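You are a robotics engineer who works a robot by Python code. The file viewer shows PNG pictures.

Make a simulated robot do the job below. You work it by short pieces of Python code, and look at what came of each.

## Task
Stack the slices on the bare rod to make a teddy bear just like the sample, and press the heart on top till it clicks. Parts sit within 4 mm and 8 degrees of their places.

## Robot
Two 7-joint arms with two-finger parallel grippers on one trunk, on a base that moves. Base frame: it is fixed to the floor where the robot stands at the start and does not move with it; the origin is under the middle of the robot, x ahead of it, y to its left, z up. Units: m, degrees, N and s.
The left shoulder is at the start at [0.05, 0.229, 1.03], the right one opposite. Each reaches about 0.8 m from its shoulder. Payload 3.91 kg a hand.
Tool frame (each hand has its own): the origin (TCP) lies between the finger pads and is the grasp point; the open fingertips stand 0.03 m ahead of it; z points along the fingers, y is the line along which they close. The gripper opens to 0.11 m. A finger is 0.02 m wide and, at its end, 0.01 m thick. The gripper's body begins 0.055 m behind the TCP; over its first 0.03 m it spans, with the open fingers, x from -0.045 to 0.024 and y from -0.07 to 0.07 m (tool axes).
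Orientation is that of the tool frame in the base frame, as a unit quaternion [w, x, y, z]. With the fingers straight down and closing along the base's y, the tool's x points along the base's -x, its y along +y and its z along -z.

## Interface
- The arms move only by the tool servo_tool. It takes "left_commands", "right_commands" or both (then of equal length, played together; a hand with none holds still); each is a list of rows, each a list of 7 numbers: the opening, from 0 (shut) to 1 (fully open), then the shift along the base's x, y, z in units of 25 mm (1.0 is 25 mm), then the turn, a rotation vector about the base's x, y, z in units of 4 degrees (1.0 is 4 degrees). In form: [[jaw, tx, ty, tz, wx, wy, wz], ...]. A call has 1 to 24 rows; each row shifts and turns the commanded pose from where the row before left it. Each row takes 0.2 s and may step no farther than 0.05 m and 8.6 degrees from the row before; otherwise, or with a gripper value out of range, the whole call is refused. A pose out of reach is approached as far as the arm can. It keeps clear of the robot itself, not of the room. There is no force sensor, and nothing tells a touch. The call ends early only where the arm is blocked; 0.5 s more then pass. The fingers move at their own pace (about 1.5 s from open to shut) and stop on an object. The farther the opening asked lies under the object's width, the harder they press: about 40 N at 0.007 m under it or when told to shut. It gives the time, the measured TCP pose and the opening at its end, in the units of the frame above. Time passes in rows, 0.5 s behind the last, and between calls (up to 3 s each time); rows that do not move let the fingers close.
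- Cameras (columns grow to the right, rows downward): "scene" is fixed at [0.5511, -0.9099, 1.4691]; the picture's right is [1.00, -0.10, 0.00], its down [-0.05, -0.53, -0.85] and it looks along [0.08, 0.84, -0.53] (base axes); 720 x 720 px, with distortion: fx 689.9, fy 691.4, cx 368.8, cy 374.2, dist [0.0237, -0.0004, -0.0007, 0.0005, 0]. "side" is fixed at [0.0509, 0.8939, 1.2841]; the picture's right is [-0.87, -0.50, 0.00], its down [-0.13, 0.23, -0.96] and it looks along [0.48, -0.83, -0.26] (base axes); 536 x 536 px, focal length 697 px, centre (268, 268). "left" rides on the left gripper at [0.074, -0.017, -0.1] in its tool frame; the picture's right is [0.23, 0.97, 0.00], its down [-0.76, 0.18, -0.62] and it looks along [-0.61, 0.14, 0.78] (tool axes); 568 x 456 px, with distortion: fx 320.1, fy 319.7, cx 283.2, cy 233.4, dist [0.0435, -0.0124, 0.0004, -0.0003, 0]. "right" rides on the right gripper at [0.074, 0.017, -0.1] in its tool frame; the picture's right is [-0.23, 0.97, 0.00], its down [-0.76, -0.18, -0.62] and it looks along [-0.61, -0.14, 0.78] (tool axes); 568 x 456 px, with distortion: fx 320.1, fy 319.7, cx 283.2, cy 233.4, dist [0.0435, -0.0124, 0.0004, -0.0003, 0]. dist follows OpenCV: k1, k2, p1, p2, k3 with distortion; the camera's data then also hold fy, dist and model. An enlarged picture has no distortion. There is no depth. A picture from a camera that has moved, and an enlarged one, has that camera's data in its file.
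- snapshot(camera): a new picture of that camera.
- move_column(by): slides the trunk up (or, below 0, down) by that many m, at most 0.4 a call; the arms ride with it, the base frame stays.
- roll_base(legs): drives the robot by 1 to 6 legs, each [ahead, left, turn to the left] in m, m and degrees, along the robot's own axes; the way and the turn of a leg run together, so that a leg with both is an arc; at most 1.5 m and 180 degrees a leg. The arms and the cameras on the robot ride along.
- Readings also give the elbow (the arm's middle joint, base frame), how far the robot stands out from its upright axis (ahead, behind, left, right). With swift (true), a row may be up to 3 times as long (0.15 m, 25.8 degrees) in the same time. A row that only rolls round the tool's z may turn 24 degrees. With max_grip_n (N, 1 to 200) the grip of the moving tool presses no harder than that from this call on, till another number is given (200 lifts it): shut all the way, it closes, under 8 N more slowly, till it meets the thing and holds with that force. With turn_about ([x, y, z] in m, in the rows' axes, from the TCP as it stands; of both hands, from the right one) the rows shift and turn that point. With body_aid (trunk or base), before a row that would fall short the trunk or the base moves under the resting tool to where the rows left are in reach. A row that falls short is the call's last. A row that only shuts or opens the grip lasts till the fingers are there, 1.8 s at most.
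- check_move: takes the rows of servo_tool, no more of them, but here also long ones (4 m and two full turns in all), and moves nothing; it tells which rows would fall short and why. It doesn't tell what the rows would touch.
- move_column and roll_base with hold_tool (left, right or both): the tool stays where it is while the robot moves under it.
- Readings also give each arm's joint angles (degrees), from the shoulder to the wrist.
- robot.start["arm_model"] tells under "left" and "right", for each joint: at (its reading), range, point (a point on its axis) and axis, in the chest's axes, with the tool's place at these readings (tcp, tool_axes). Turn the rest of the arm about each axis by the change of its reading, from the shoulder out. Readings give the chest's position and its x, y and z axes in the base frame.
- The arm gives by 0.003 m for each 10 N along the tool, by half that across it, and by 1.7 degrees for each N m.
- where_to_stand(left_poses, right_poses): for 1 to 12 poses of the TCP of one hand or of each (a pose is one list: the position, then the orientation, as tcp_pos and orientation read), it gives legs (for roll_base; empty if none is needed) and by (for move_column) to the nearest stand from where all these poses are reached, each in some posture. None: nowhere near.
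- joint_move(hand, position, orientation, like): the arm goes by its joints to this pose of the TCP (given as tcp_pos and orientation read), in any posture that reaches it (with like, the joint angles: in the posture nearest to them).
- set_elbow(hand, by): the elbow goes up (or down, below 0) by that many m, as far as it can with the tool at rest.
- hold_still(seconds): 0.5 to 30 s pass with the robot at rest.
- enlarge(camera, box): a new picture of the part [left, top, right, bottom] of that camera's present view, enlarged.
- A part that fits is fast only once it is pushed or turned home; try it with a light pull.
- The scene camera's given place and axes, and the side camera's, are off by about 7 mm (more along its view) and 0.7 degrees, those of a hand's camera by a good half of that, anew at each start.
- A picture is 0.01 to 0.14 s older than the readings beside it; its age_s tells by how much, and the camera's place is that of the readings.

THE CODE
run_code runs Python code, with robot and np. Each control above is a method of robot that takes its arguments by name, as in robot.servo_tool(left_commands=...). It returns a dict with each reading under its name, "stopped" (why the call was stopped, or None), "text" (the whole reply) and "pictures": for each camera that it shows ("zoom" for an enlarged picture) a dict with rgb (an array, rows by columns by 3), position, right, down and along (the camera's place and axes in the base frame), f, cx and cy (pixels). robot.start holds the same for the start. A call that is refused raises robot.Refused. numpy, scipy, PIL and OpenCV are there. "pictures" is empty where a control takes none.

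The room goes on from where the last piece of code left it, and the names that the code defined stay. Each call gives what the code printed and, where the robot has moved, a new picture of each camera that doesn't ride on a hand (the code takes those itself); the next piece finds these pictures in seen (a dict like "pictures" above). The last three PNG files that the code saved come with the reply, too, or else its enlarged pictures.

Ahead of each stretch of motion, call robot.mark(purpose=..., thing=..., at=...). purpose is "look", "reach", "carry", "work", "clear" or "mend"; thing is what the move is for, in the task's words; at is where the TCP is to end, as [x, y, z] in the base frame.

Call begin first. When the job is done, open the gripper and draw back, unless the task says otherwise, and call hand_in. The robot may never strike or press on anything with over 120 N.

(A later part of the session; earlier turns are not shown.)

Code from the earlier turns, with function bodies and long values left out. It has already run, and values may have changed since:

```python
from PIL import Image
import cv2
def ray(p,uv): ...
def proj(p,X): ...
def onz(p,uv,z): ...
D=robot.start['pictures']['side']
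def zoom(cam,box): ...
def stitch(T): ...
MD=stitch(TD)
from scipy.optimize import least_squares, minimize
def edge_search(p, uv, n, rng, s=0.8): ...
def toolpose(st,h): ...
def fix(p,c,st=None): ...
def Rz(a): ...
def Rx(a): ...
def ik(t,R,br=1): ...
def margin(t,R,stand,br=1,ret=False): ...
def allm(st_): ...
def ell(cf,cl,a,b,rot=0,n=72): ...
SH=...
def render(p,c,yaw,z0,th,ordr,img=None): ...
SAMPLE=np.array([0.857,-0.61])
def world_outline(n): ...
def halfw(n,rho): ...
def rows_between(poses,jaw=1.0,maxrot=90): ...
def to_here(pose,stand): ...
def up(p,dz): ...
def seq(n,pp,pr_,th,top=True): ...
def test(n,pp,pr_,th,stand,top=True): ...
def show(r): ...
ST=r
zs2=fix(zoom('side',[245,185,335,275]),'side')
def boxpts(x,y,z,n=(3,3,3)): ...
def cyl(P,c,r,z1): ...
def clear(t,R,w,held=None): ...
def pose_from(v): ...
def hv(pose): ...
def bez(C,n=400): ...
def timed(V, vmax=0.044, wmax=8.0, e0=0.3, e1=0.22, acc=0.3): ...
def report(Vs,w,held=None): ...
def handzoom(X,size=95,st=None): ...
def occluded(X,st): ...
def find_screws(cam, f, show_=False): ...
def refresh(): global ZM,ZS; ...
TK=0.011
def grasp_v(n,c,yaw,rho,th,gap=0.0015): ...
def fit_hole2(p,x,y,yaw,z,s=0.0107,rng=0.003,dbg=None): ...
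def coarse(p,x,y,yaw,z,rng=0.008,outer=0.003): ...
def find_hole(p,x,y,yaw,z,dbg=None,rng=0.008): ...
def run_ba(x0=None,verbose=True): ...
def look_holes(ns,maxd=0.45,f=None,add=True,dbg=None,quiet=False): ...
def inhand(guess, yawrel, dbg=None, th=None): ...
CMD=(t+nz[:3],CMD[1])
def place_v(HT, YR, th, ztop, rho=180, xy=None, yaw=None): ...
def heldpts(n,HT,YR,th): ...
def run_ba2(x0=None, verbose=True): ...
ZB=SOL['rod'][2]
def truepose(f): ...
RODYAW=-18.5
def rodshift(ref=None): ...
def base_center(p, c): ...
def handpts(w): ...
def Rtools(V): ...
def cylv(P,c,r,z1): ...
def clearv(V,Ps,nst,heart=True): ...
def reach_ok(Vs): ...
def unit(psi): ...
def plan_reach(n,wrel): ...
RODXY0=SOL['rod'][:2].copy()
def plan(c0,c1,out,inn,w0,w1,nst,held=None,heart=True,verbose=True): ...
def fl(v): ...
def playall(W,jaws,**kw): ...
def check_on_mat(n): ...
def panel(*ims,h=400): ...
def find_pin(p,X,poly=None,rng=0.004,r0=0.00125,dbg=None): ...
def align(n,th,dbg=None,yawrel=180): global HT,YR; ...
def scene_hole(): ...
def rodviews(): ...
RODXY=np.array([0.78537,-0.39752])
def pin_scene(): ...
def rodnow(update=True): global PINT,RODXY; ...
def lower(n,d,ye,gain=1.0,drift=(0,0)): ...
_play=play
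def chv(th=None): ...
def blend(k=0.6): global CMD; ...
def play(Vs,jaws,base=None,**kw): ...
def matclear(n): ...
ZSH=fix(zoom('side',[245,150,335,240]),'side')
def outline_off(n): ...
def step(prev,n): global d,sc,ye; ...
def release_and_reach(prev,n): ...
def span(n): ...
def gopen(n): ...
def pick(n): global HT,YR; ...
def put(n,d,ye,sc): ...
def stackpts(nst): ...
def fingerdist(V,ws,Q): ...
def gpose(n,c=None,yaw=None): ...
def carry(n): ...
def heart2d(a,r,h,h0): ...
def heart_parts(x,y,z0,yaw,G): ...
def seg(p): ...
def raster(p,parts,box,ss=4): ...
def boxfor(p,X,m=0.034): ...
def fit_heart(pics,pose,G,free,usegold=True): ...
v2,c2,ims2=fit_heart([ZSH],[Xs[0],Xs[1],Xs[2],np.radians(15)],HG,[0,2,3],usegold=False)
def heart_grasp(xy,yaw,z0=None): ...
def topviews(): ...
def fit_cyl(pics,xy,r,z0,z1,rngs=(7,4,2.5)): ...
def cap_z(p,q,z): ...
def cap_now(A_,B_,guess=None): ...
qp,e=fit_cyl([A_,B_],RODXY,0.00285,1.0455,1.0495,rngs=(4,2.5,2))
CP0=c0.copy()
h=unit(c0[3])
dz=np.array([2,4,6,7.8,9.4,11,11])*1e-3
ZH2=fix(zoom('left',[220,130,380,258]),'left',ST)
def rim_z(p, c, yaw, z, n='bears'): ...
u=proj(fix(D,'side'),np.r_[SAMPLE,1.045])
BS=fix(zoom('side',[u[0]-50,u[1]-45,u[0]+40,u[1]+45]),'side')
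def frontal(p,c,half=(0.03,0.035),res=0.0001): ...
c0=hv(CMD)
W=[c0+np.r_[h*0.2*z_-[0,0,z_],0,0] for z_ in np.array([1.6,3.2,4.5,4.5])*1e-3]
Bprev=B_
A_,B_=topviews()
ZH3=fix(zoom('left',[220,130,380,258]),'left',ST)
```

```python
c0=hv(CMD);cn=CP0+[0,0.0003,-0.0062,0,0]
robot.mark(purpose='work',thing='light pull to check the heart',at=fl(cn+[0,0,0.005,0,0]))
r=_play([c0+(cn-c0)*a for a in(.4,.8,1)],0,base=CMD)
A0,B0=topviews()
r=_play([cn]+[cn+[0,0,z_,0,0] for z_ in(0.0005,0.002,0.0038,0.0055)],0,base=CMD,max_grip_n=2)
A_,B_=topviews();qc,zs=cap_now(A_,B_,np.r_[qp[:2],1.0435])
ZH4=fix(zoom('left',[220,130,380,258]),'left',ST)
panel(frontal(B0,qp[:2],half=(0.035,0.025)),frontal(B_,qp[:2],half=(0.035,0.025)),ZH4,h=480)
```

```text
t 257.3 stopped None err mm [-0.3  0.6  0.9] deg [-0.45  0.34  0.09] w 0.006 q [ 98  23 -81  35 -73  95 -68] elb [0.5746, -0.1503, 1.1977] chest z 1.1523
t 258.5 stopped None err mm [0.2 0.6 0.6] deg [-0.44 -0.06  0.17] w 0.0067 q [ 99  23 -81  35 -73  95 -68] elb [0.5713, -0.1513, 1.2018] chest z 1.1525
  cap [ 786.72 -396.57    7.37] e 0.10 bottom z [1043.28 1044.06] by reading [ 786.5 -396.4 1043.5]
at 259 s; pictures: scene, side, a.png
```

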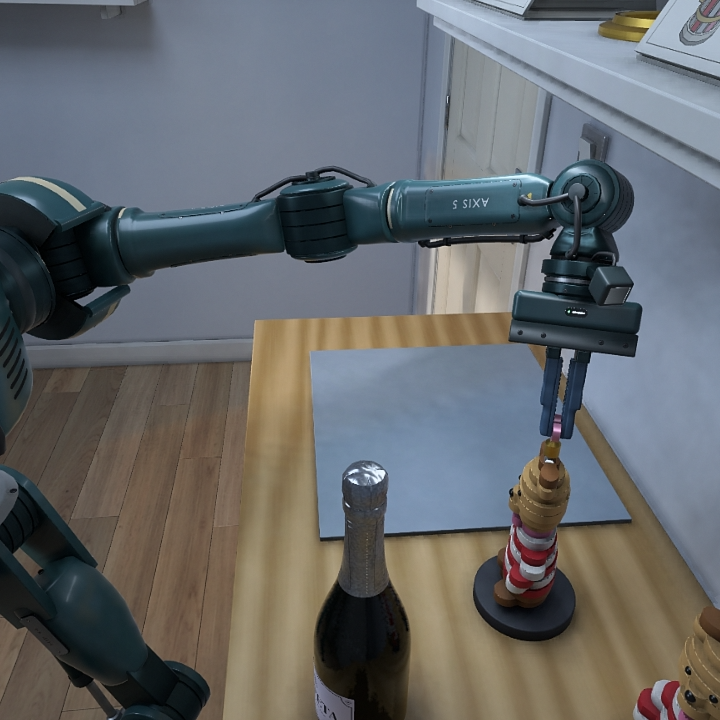

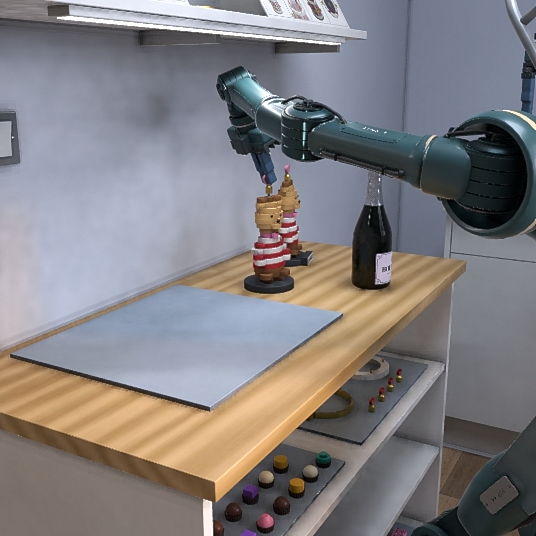

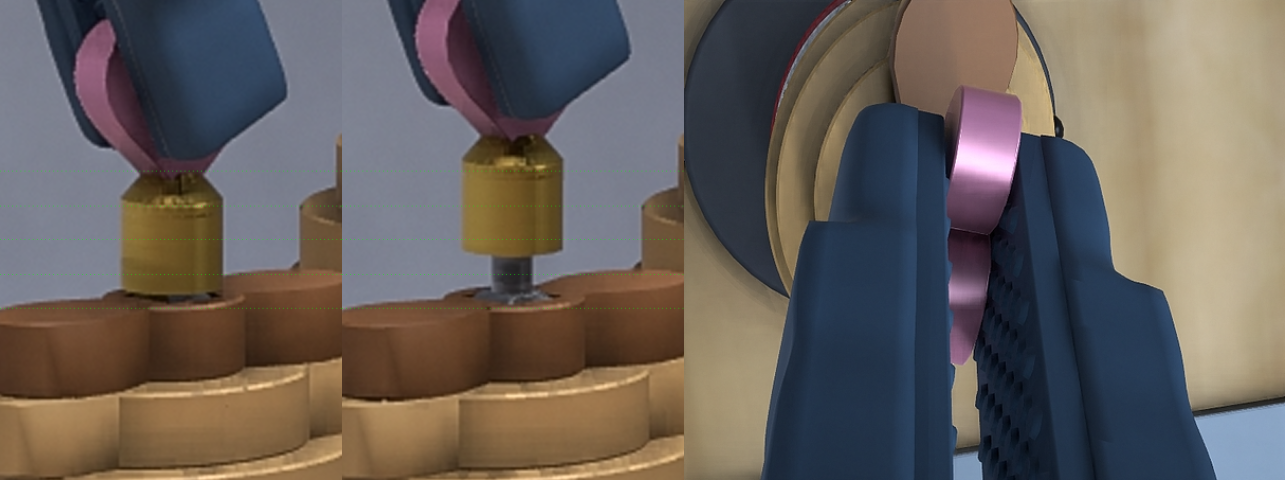

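```python
Dn=fix(D,'side');dd=ray(Dn,(236,63));print('wrist top at the earlier hover',Dn['position']+dd*(-0.31-Dn['position'][1])/dd[1])
c0=hv(CMD);top=c0+[0,0,0.0155,0,0]
robot.mark(purpose='mend',thing='lift the loose heart clear of the pin',at=fl(top))
r=_play([c0]+[c0+(top-c0)*a for a in(.15,.5,.85,1)],0,base=CMD,max_grip_n=45)
A_,B_=topviews();t,R=toolpose(ST,'left');qc,zs=cap_now(A_,B_)
qp,e=fit_cyl([A_,B_],qp[:2],0.0029,1.0455,1.0495,rngs=(4,2.5,2));print('pin',qp*1e3,e,'pin-cap',(qp[:2]-qc[:2])*1e3)
for z0,z1 in((.001,.005),(.008,.012)): print(fit_cyl([A_,B_],qc[:2],qc[2],zs[0]+z0,zs[0]+z1,rngs=(3,2))[0]*1e3)
panel(A_['rgb'][150:520,220:500],frontal(B_,qp[:2],half=(0.035,0.025)),h=560)
```

```text
wrist top at the earlier hover [ 0.8105 -0.31    1.3157]
t 259.9 stopped None err mm [0.5 1.6 0.6] deg [-0.44 -0.06  0.17] w 0.0059 q [101  22 -81  32 -73  97 -68] elb [0.5707, -0.1578, 1.2096] chest z 1.1525
  cap [ 787.66 -396.13    7.37] e 0.05 bottom z [1063.72 1063.69] by reading [ 787.4 -395.  1064.4]
pin [ 786.5794 -396.2813    3.0178] 0.03264071618497961 pin-cap [-1.0758 -0.1544]
[ 787.6789 -396.1078    7.3681]
[ 787.6347 -396.0976    7.3592]
at 260 s; pictures: scene, side, a.png
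```

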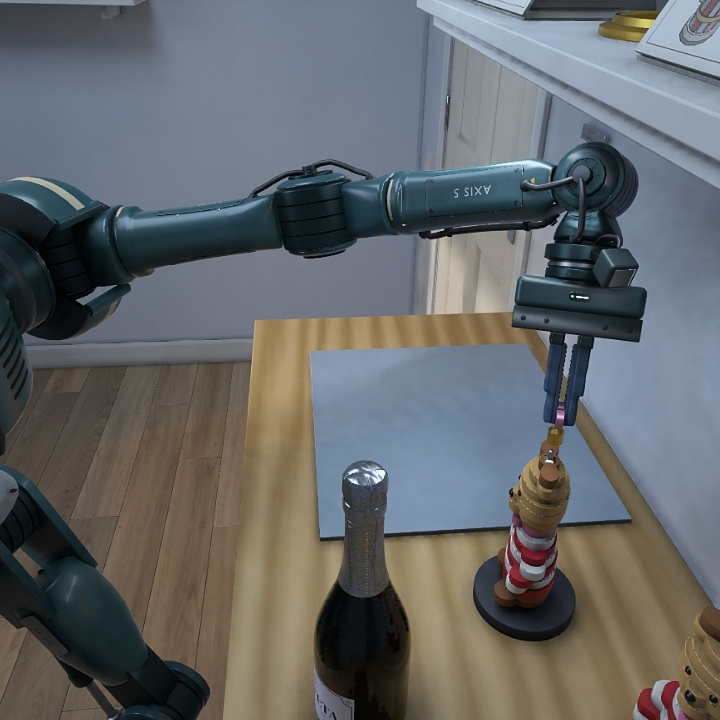

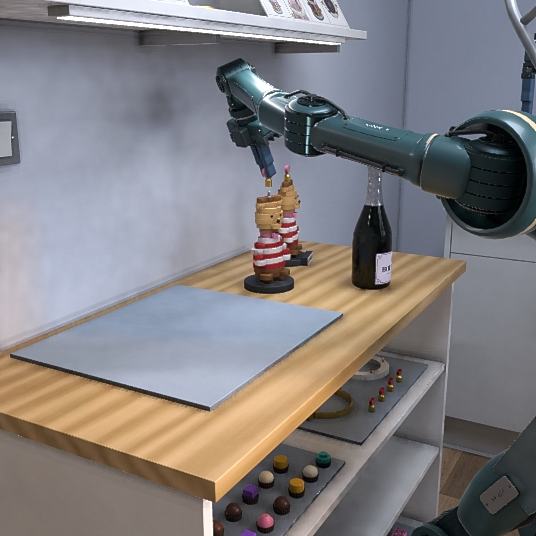

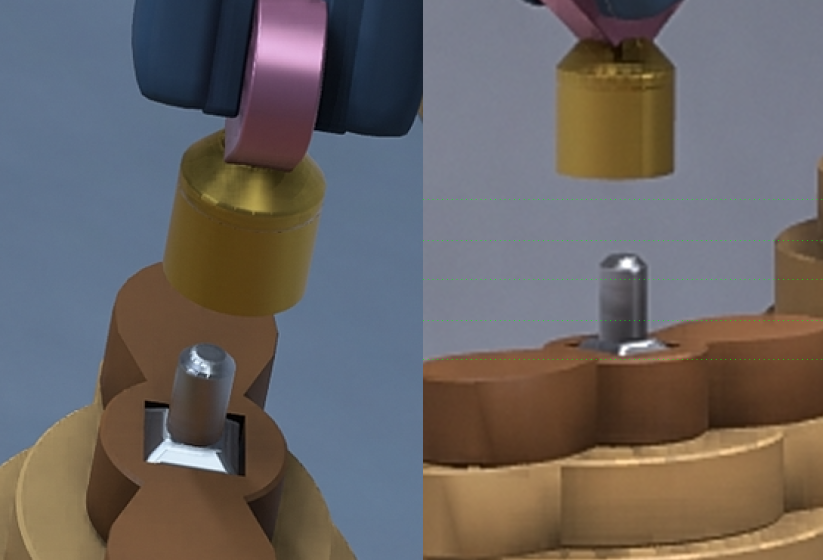

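```python
dd=qp[:2]-qc[:2];c0=hv(CMD);c1=c0+[0.6*dd[0],0.6*dd[1],0,0,0]
robot.mark(purpose='mend',thing='press the heart home again',at=fl(c1-[0,0,0.0205,0,0]))
r=_play([c1-[0,0,z_,0,0] for z_ in np.cumsum([2.5,4.5,3,2.2,2,1.5])*1e-3],0,base=CMD)
A_,B_=topviews();qc,zs=cap_now(A_,B_,np.r_[qp[:2],1.048]);dd=qp[:2]-qc[:2];print('pin-cap',dd*1e3)
assert np.linalg.norm(dd)<0.0009 and abs(zs[0]-1.048)<0.0015
c0=hv(CMD);free=zs[0]-1.0431;CP0=c0+[0.5*dd[0],0.5*dd[1],-free,0,0]
W=[c0+(CP0-c0)*a for a in(.5,1)]+[CP0+np.r_[h*0.2*z_-[0,0,z_],0,0] for z_ in np.array([3,6,9,11.5,13,13,13])*1e-3]
r=_play(W,0,base=CMD)
A_,B_=topviews();qc,zs=cap_now(A_,B_,np.r_[qp[:2],1.043])
ZH5=fix(zoom('left',[220,130,380,258]),'left',ST)
panel(A_['rgb'][220:520,240:480],frontal(B_,qp[:2],half=(0.025,0.025)),ZH5,h=480)
```

```text
t 261.4 stopped None err mm [0.5 1.  0.8] deg [-0.44 -0.06  0.17] w 0.0059 q [ 99  23 -80  36 -73  95 -67] elb [0.573, -0.1471, 1.2036] chest z 1.1525
  cap [ 786.42 -396.01    7.4 ] e 0.05 bottom z [1047.69 1047.79] by reading [ 786.6 -396.3 1048. ]
pin-cap [ 0.1635 -0.27  ]
t 263.3 stopped None err mm [-0.2  3.7 13. ] deg [-0.7  -0.55  0.03] w 0.0059 q [ 98  24 -80  37 -73  94 -67] elb [0.5735, -0.1459, 1.1981] chest z 1.1529
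  cap [ 785.95 -396.54    7.42] e 0.05 bottom z [1043.36 1041.73] by reading [ 786.6 -396.3 1043. ]
at 263 s; pictures: scene, side, a.png
```

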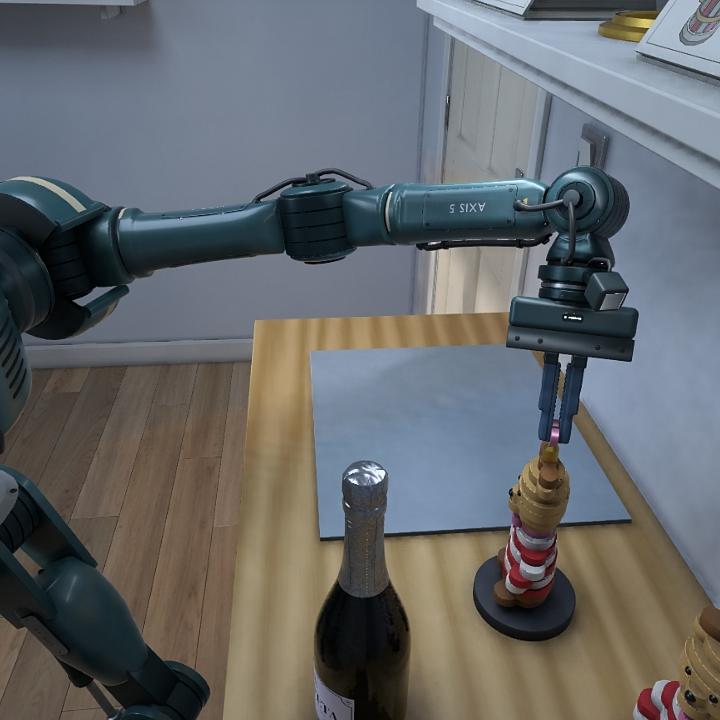

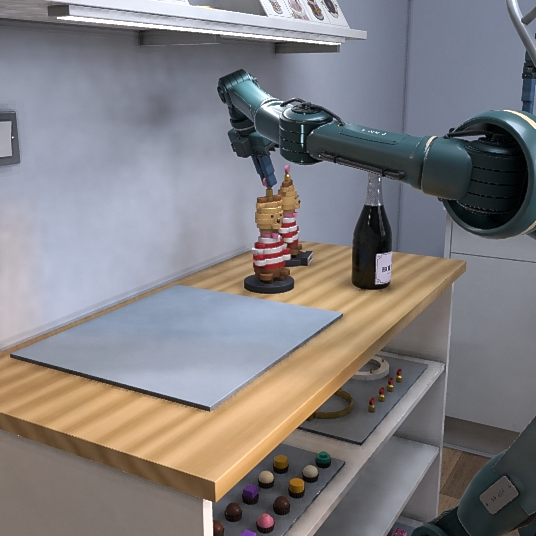

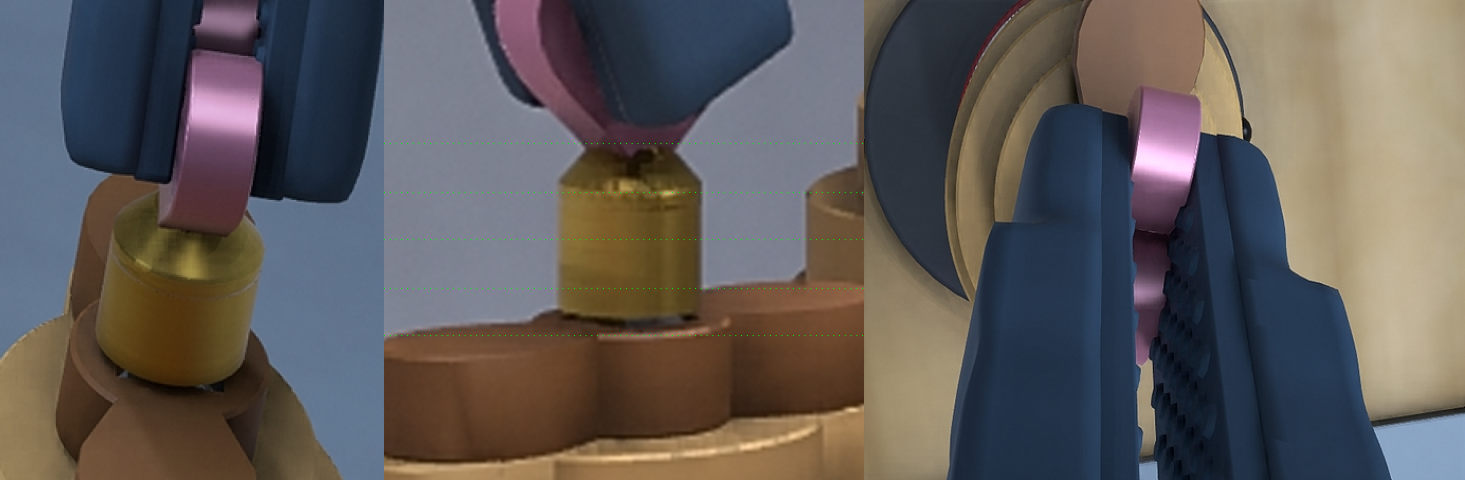

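```python
c0=hv(CMD);cn=CP0+[0,0,-0.0003,0,0]
robot.mark(purpose='work',thing='light pull to check the heart',at=fl(cn+[0,0,0.005,0,0]))
r=_play([c0+(cn-c0)*a for a in(.3,.6,.87,1)],0,base=CMD)
A0,B0=topviews()
r=_play([cn]+[cn+[0,0,z_,0,0] for z_ in(0.0005,0.002,0.0038,0.0055)],0,base=CMD,max_grip_n=2)
A_,B_=topviews()
ZH4=fix(zoom('left',[220,130,380,258]),'left',ST)
u=proj(fix(D,'side'),np.r_[RODXY,ZB]);zd=zoom('side',[u[0]-45,u[1]-55,u[0]+45,u[1]+35])
panel(frontal(B0,qp[:2],half=(0.035,0.025)),frontal(B_,qp[:2],half=(0.035,0.025)),ZH4,zd,h=420)
```

```text
t 264.4 stopped None err mm [0.1 0.6 0.8] deg [-0.26  0.04 -0.03] w 0.0059 q [ 98  24 -80  36 -73  95 -67] elb [0.5756, -0.1461, 1.2012] chest z 1.1531
t 265.8 stopped None err mm [ 0.4 -0.8  0.8] deg [0.04 0.24 0.01] w 0.0068 q [ 99  23 -81  34 -73  96 -68] elb [0.5699, -0.1542, 1.2019] chest z 1.1533
at 266 s; pictures: scene, side, a.png
```

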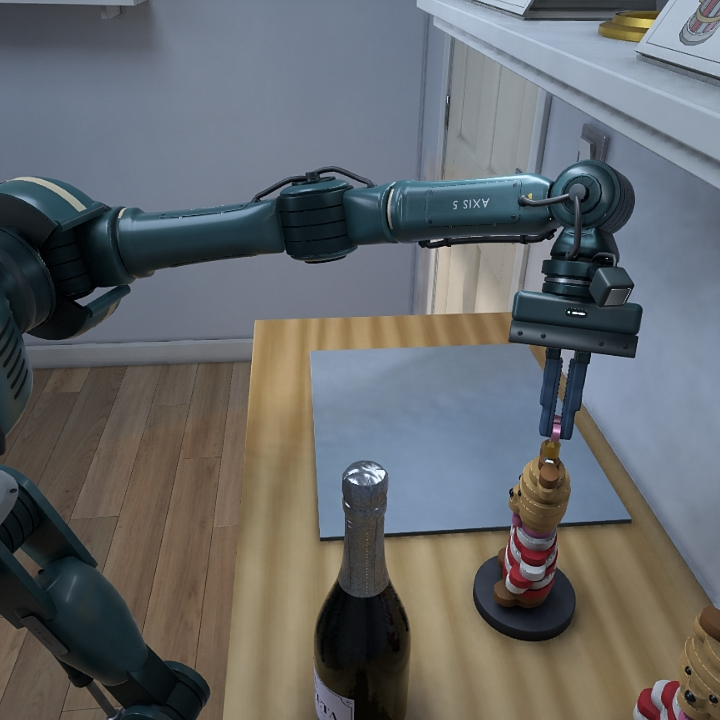

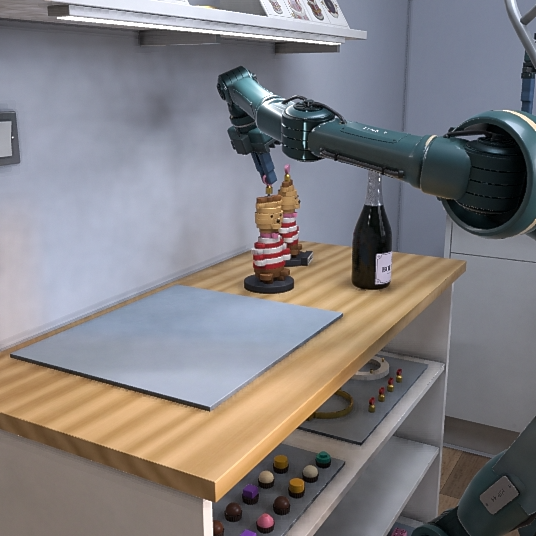

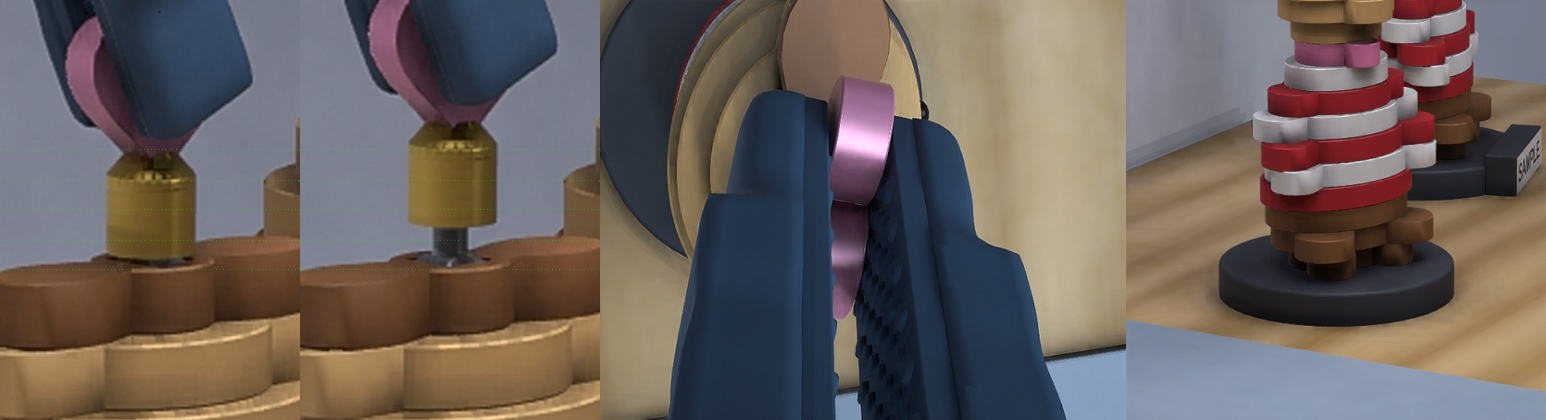

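```python
MDf=fix(MD,'side');zs2f=fix(zs2,'side')
def foot_fit(p,c,zt,r,free,arc=(-75,75),sides=(1,-1)):
    q=np.r_[c,zt,r]
    for rng in(6,3,2):
        a=q[:2]-p['position'][:2];a0=np.arctan2(-a[1],-a[0]);an=a0+np.radians(np.linspace(*arc,50))
        P=np.c_[q[0]+q[3]*np.cos(an),q[1]+q[3]*np.sin(an),np.full(50,q[2])];uv=proj(p,P);tg=np.gradient(uv,axis=0);tg/=np.linalg.norm(tg,axis=1)[:,None]
        e,g=edge_search(p,uv,np.c_[-tg[:,1],tg[:,0]],rng);Es=[]
        for s in sides:
            nn=np.array([-a[1],a[0]])/np.linalg.norm(a);uv=proj(p,np.c_[np.tile(q[:2]+s*q[3]*nn,(8,1)),np.linspace(q[2]+.003,q[2]+.011,8)])
            ee,g=edge_search(p,uv,np.tile([1.,0],(8,1)),rng);rr=ray(p,ee)[:,:2];Es.append((s,rr/np.linalg.norm(rr,axis=1)[:,None]))
        def f(x):
            v=q.copy();v[free]=x;X=onz(p,e,v[2])[:,:2]
            return np.concatenate([(np.linalg.norm(X-v[:2],axis=1)-v[3])*300]+[(rr[:,0]*(v[1]-p['position'][1])-rr[:,1]*(v[0]-p['position'][0])+s*v[3])*1e3 for s,rr in Es])
        r_=least_squares(f,q[free],loss='soft_l1',f_scale=.1,x_scale=1e-3);q[free]=r_.x
    return q,np.median(abs(r_.fun))
qm,e=foot_fit(MDf,RODXY0,0.8415,0.055,[2,3]);print('my foot',qm*1e3,e)
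qs,e=foot_fit(zs2f,SAMPLE,qm[2],qm[3],[0,1],arc=(-35,25),sides=(1,));print('sample foot',qs*1e3,e)
qs2,e=fit_cyl([BS],v2[:2],0.0074,1.046,1.053,rngs=(5,3));print(qs2*1e3)
ZSHf=fix(ZSH,'side')
def profile(p,c,z0,z1,off=0.0,half=0.05,res=0.0002):
    a=c-p['position'][:2];a/=np.linalg.norm(a);e=np.array([a[1],-a[0],0]);zs=np.arange(z1,z0,-res);xs=np.arange(-half,half,res)
    P=np.r_[c,0]+xs[None,:,None]*e+zs[:,None,None]*np.array([0,0,1.]);uv=proj(p,P.reshape(-1,3)).reshape(len(zs),len(xs),2).astype(np.float32)
    im=cv2.remap(p['rgb'],uv[...,0],uv[...,1],cv2.INTER_CUBIC)
    for k in range(-2,20):
        i=int(round((z1-(0.8558+k*TK))/res))
        if 0<=i<len(im): im[i,::5]=(0,255,0)
    return im
print('sample cap bottom',cap_z(ZSHf,np.r_[qs[:2],0.0074],1.043),cap_z(BS,np.r_[qs[:2],0.0074],1.043))
ALL=fix(stitch([zoom('side',[230,150,320,240]),zoom('side',[230,210,320,300])]),'side')
Image.fromarray(np.hstack([profile(ALL,qp[:2],0.83,1.07,half=.062),profile(ALL,qs[:2],0.83,1.07,half=.062)])).save('a.png')
```

```text
my foot [ 784.4677 -396.4588  840.0217   55.8923] 0.04400969268777838
sample foot [ 857.9615 -610.7456  840.0217   55.8923] 0.09096373675670719
[ 45.1427 891.3261   0.    ]
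sample cap bottom 1.0430348875555293 1.0428876281617514
at 266 s; pictures: a.png
```

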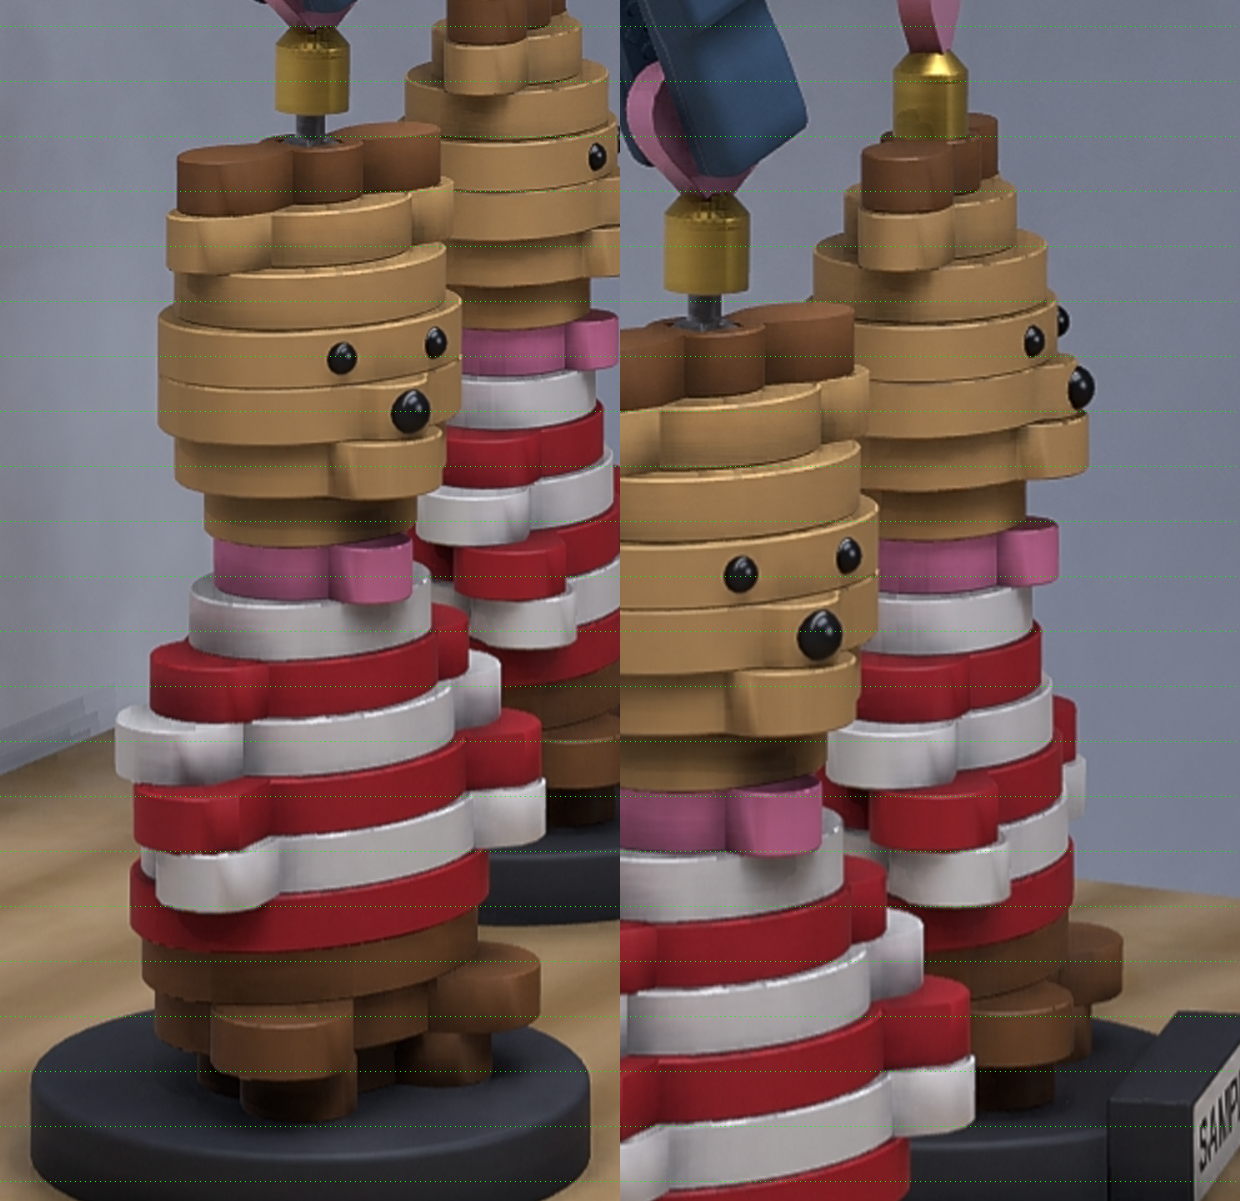

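```python
def shift_of(p0,p1,X,half):
    u=proj(p0,X).astype(int);T=p0['rgb'][u[1]-half[1]:u[1]+half[1],u[0]-half[0]:u[0]+half[0]].astype(np.float32)
    T=cv2.resize(T,None,fx=6,fy=6,interpolation=cv2.INTER_CUBIC);m=45
    I=cv2.resize(p1['rgb'][u[1]-half[1]-m:u[1]+half[1]+m,u[0]-half[0]-m:u[0]+half[0]+m].astype(np.float32),None,fx=6,fy=6,interpolation=cv2.INTER_CUBIC)
    r=cv2.matchTemplate(I,T,cv2.TM_CCOEFF_NORMED);i,j=np.unravel_index(r.argmax(),r.shape)
    ppm=p0['f']/np.linalg.norm(X-p0['position'])*1e-3
    return (np.array([j/6-m,i/6-m])/ppm).round(2),round(float(r.max()),3)
cx_=np.r_[qp[:2],0];hd=unit(-109.2);rt=unit(-109.2-90)
for nm,(p0,p1) in dict(side=(B0,B_),scene=(A0,A_)).items():
    print(nm,'cap',shift_of(p0,p1,cx_+[0,0,1.057],(26,9) if nm=='side' else (38,22)),'finger',shift_of(p0,p1,cx_+rt*0.012+hd*0.012+[0,0,1.070],(14,14) if nm=='side' else (25,30)),'ear',shift_of(p0,p1,cx_-hd*0.026+[0,0,1.036] if nm=='side' else cx_+hd*0.024+[0,0,1.038],(26,14) if nm=='side' else (50,40)))
panel(A0['rgb'][200:520,240:480],A_['rgb'][200:520,240:480],h=400)
```

```text
side cap (array([ 0.3 , -5.19]), 0.975) finger (array([ 0.84, -5.48]), 0.995) ear (array([-0.3,  0. ]), 0.997)
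scene cap (array([ 0.75, -4.  ]), 0.917) finger (array([ 0.22, -4.25]), 0.773) ear (array([-0.06, -0.19]), 0.996)
at 266 s; pictures: a.png
```

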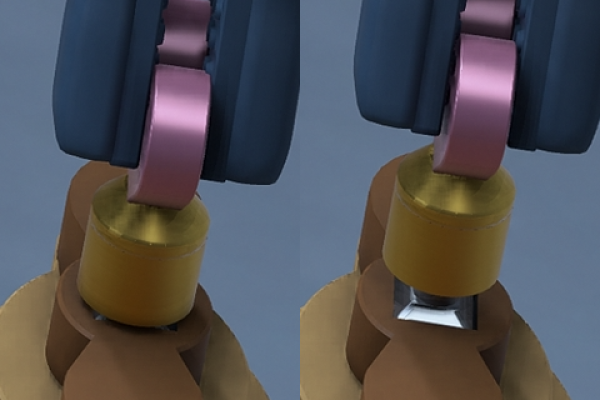

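```python
c0=hv(CMD);top=c0+[0,0,0.029,0,0]
assert reach_ok([top])
robot.mark(purpose='mend',thing='lift the loose heart well clear of the pin',at=fl(top))
r=_play([c0]+[c0+(top-c0)*a for a in(.1,.32,.62,.88,1)],0,base=CMD,max_grip_n=30)
A_,B_=topviews();qc,zs=cap_now(A_,B_)
qp,e=fit_cyl([A_,B_],qp[:2],0.003,1.0455,1.0495,rngs=(4,2.5,2));print('pin',qp*1e3,e,'pin-cap',(qp[:2]-qc[:2])*1e3)
for z0,z1 in((.001,.005),(.008,.012)): print(fit_cyl([A_,B_],qc[:2],qc[2],zs[0]+z0,zs[0]+z1,rngs=(3,2))[0]*1e3)
print('heading',hv(toolpose(ST,'left'))[3:])
panel(A_['rgb'][100:520,220:520],B_['rgb'][100:370,180:360],h=600)
```

```text
t 267.2 stopped None err mm [ 0.3 -0.   0.4] deg [0.04 0.24 0.01] w 0.0056 q [102  20 -80  28 -73  99 -69] elb [0.567, -0.1664, 1.2192] chest z 1.1533
  cap [ 786.55 -397.15    7.36] e 0.05 bottom z [1076.05 1076.55] by reading [ 786.3 -396.4 1078. ]
pin [ 786.6035 -396.337     3.0137] 0.03825534940758279 pin-cap [0.054  0.8086]
[ 786.5752 -397.1071    7.3559]
[ 786.5408 -397.1449    7.355 ]
heading [-109.1941   24.047 ]
at 267 s; pictures: scene, side, a.png
```

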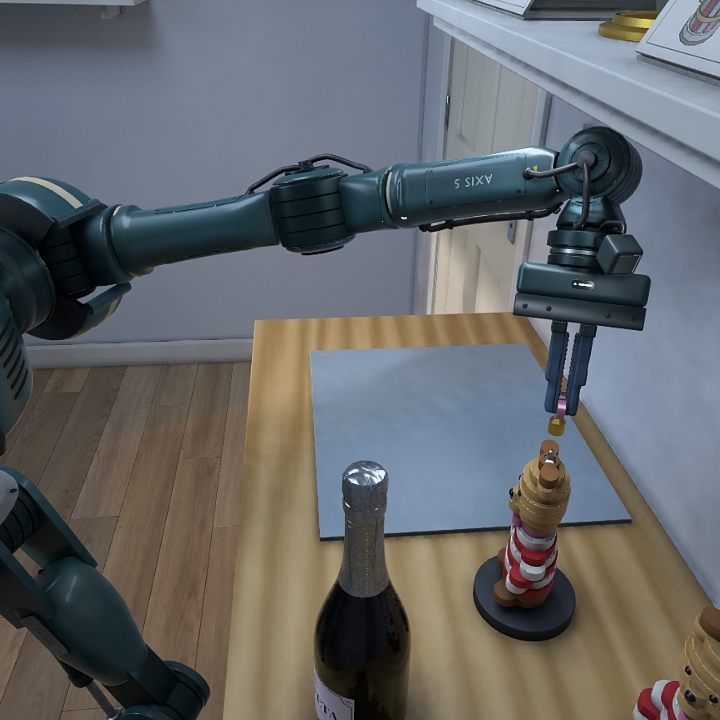

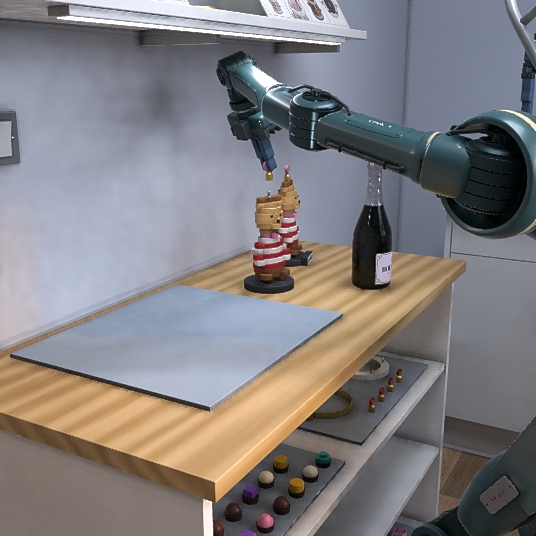

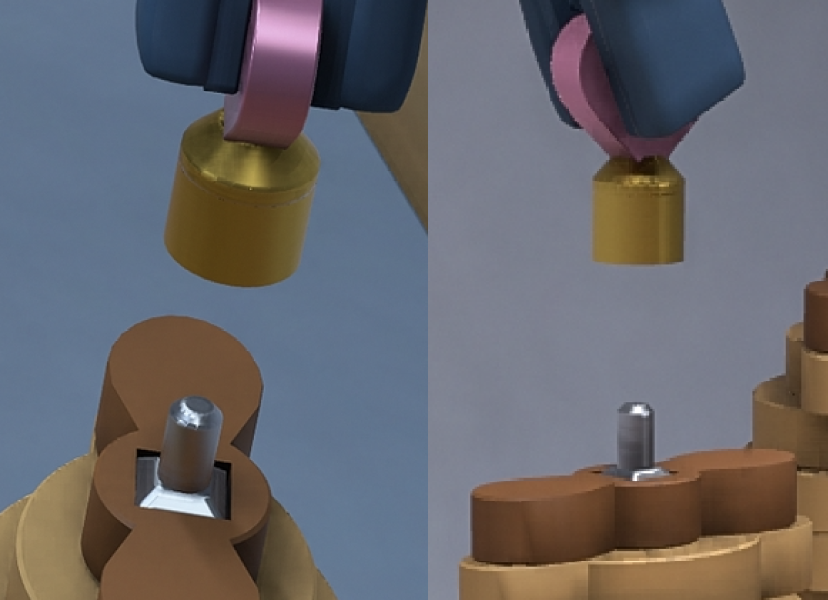

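```python
dd=qp[:2]-qc[:2];c0=hv(CMD);c1=c0+[0.7*dd[0],0.7*dd[1],0,0,0];tot=np.mean(zs)-1.0485
robot.mark(purpose='mend',thing='press the heart home again',at=fl(c1-[0,0,tot+0.0054,0,0]))
st_=np.cumsum([4,7,6.5,3.8,2.5,2,1.8]);st_=st_/st_[-1]*tot
r=_play([c1-[0,0,z_,0,0] for z_ in st_],0,base=CMD)
A_,B_=topviews();qc,zs=cap_now(A_,B_,np.r_[qp[:2],1.0485]);dd=qp[:2]-qc[:2];print('pin-cap',dd*1e3)
assert np.linalg.norm(dd)<0.0009 and abs(zs[0]-1.0485)<0.002
Aa,Ba=A_,B_
c0=hv(CMD);free=zs[0]-1.0432;CP0=c0+[0.7*dd[0],0.7*dd[1],-free,0,0]
r=_play([c0+(CP0-c0)*a for a in(.4,.75,1)],0,base=CMD)
A_,B_=topviews();qc,zs=cap_now(A_,B_,np.r_[qp[:2],1.044]);print('free travel',free)
panel(frontal(Ba,qp[:2],half=(0.03,0.025)),frontal(B_,qp[:2],half=(0.03,0.025)),A_['rgb'][220:520,240:480],h=480)
```

```text
t 269.0 stopped None err mm [ 0.3 -1.1 -0.1] deg [0.04 0.24 0.01] w 0.0056 q [ 99  23 -80  34 -73  96 -67] elb [0.5718, -0.1541, 1.2027] chest z 1.1533
  cap [ 786.29 -396.51    7.4 ] e 0.05 bottom z [1048.11 1048.24] by reading [ 786.6 -396.3 1048.5]
pin-cap [0.3088 0.1778]
t 269.7 stopped None err mm [-0.7  1.   0.1] deg [0.04 0.24 0.01] w 0.0056 q [ 98  23 -80  35 -73  95 -67] elb [0.5708, -0.1528, 1.1987] chest z 1.1533
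  cap [ 786.45 -396.03    7.41] e 0.05 bottom z [1043.21 1042.83] by reading [ 786.6 -396.3 1044. ]
free travel 0.004907663499323034
at 270 s; pictures: scene, side, a.png
```

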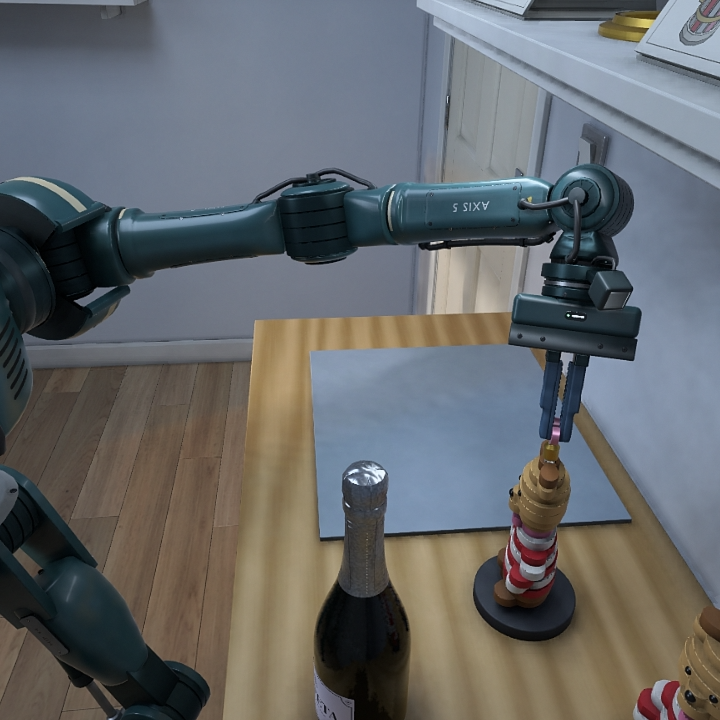

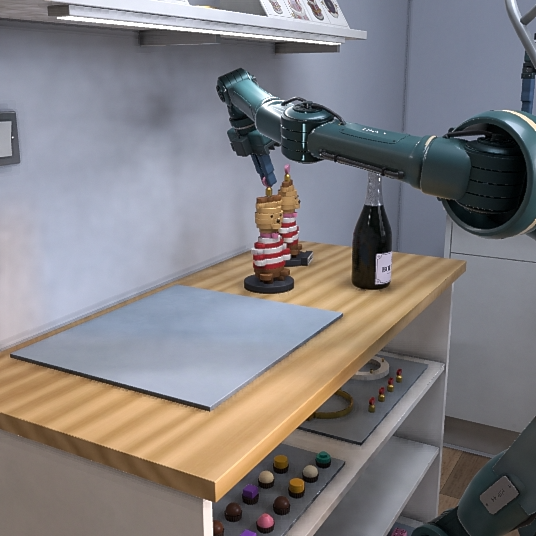

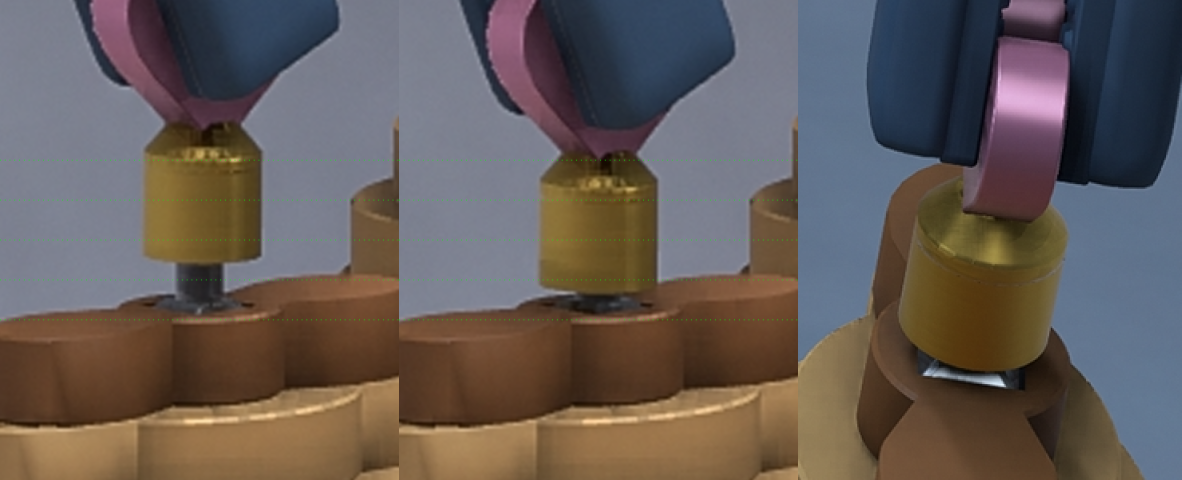

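```python
def cap_h(p=None):
    # cap's underside from the shift of its shoulder against the reference picture Ba (underside at 1.0482)
    p=p or topviews()[1];s,m=shift_of(Ba,p,np.r_[qp[:2],1.0482+0.0115],(26,9));return round(1048.2-s[1]/np.cos(np.radians(8.9)),2),s[0],m
print('now',cap_h(B_),'second press, unloaded',cap_h(B0),'first press',cap_h(Bprev))
ims=[]
for z_ in(0.0015,0.003,0.0045):
    r=_play([CP0+np.r_[h*0.18*z_-[0,0,z_],0,0]],0,base=CMD)
    A_,B_=topviews();ch=cap_h(B_);print(z_,ch);ims.append(frontal(B_,qp[:2],half=(0.022,0.02)))
    if ch[0]<1043.25: break
panel(*ims,h=400)
```

```text
now (np.float64(1044.48), np.float64(-0.36), 0.986) second press, unloaded (np.float64(1043.01), np.float64(-0.24), 0.969) first press (np.float64(1043.01), np.float64(-0.24), 0.972)
t 270.2 stopped None err mm [-0.7  1.1  1.4] deg [0.04 0.24 0.01] w 0.0056 q [ 98  23 -80  35 -73  95 -67] elb [0.5708, -0.1528, 1.1987] chest z 1.1533
0.0015 (np.float64(1044.17), np.float64(-0.42), 0.984)
t 270.7 stopped None err mm [-0.7  0.6  2.7] deg [-0.19  0.36 -0.  ] w 0.0056 q [ 98  23 -80  35 -73  95 -67] elb [0.5726, -0.1499, 1.1967] chest z 1.1533
0.003 (np.float64(1043.19), np.float64(-0.3), 0.981)
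at 271 s; pictures: scene, side, a.png
```

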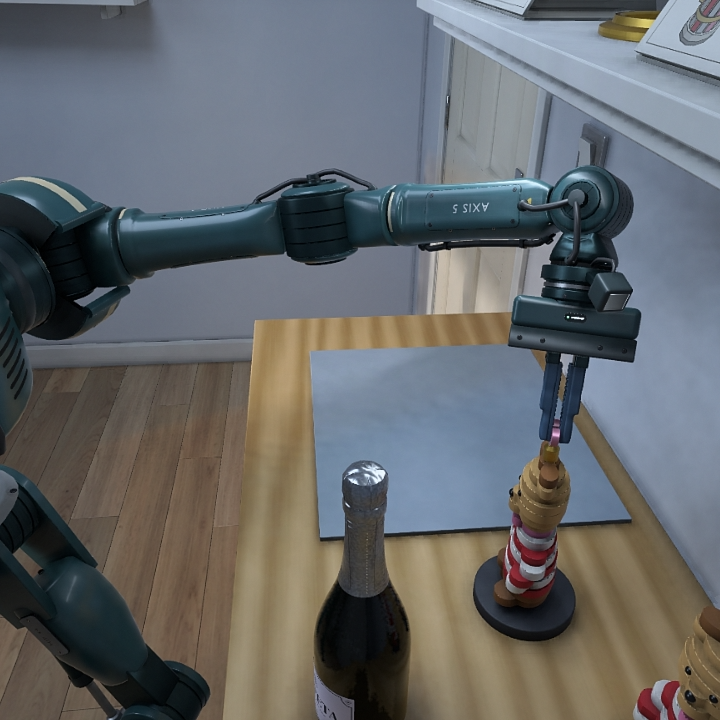

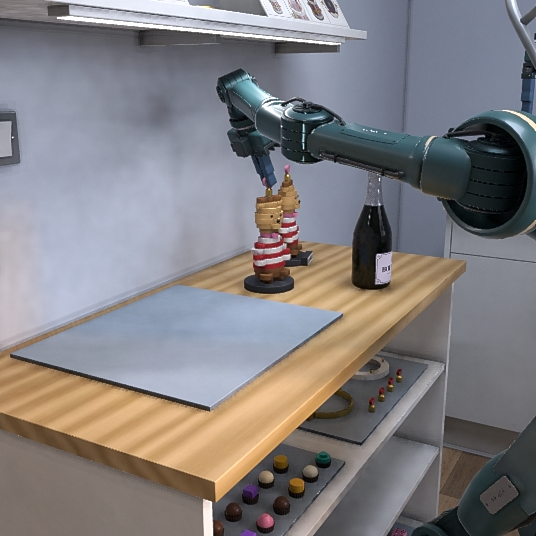

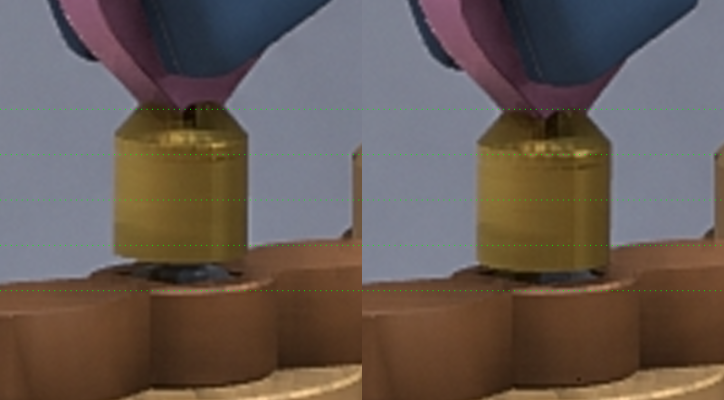

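```python
def pz(z_): return CP0+np.r_[h*0.18*max(z_,0)-[0,0,z_],0,0]
r=_play([pz(0.0045),pz(0.0052)],0,base=CMD);print('pressed',cap_h())
robot.mark(purpose='work',thing='light pull to check the heart',at=fl(pz(-0.003)))
r=_play([pz(0.003),pz(0.0013),pz(0.0009)],0,base=CMD);print('unloaded',cap_h())
r=_play([pz(0.0009)]*3,0,base=CMD,max_grip_n=1)
A0,B0=topviews();print('eased',cap_h(B0),r['left_gripper_width'])
panel(frontal(B0,qp[:2],half=(0.03,0.025)),A0['rgb'][220:520,240:480],h=400)
```

```text
t 271.1 stopped None err mm [-0.6  1.   4.9] deg [-0.29  0.32  0.08] w 0.0056 q [ 98  23 -80  35 -73  95 -68] elb [0.5721, -0.1524, 1.1962] chest z 1.1534
pressed (np.float64(1043.01), np.float64(-0.24), 0.983)
t 271.8 stopped None err mm [-0.8  0.2  0.6] deg [-0.19  0.36 -0.  ] w 0.0056 q [ 98  23 -80  35 -73  95 -67] elb [0.5715, -0.1491, 1.1975] chest z 1.1532
unloaded (np.float64(1043.01), np.float64(-0.24), 0.978)
t 272.9 stopped None err mm [-1.2  0.3  0.6] deg [-0.08  0.13 -0.22] w 0.0067 q [ 98  23 -80  36 -73  95 -67] elb [0.5734, -0.148, 1.1998] chest z 1.1533
eased (np.float64(1043.01), np.float64(-0.06), 0.979) 0.0067
at 273 s; pictures: scene, side, a.png
```

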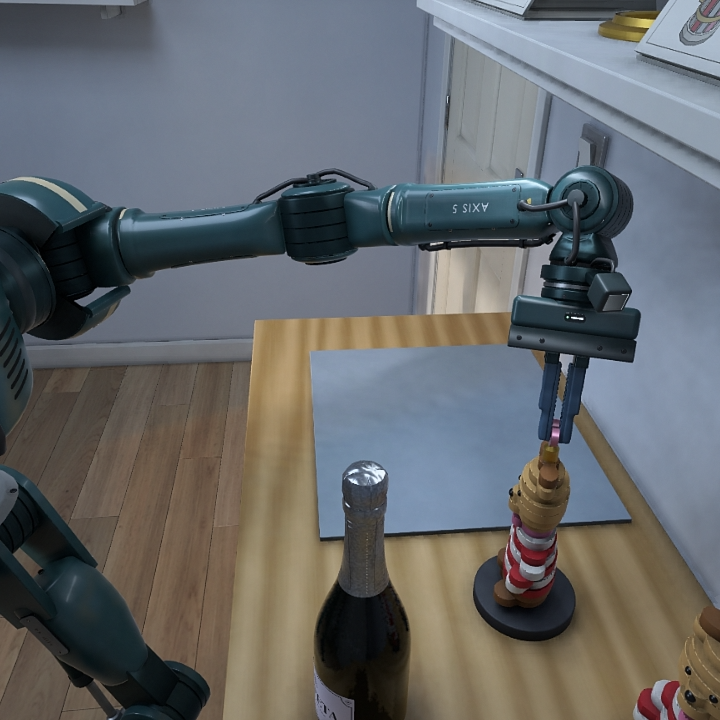

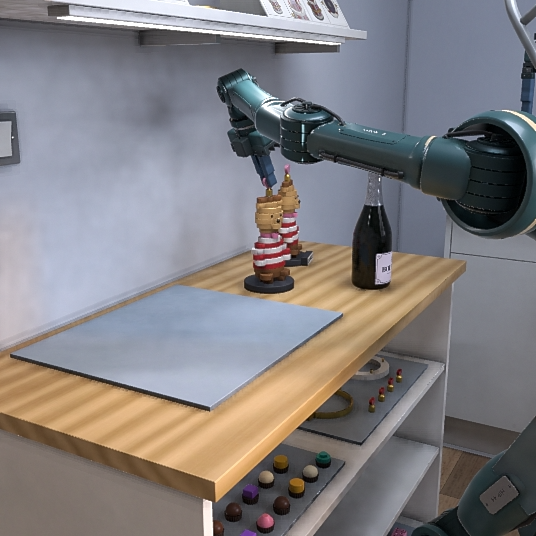

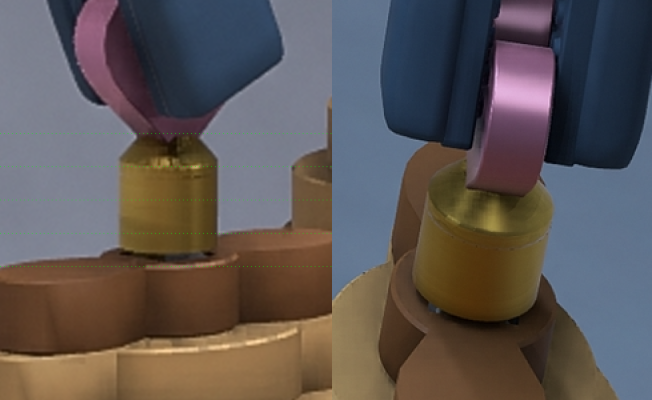

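```python
r=_play([pz(0.0003),pz(-0.0004),pz(-0.0011)],0,base=CMD)
A_,B_=topviews();print('cap',cap_h(B_))
print('finger',shift_of(B0,B_,cx_+rt*0.012+hd*0.012+[0,0,1.070],(14,14)),'cap',shift_of(B0,B_,cx_+[0,0,1.055],(26,9)),'ear',shift_of(B0,B_,cx_-hd*0.026+[0,0,1.036],(26,14)))
panel(frontal(B0,qp[:2],half=(0.03,0.025)),frontal(B_,qp[:2],half=(0.03,0.025)),A_['rgb'][220:520,240:480],h=400)
```

```text
t 274.0 stopped None err mm [ 0.3 -0.8  1.2] deg [-0.26  0.04 -0.03] w 0.0066 q [ 99  23 -80  35 -73  96 -68] elb [0.5741, -0.1505, 1.1998] chest z 1.1533
cap (np.float64(1046.73), np.float64(-0.18), 0.977)
finger (array([-0.3 , -3.67]), 0.996) cap (array([-0.12, -3.62]), 0.986) ear (array([-0.24,  0.06]), 0.997)
at 274 s; pictures: scene, side, a.png
```

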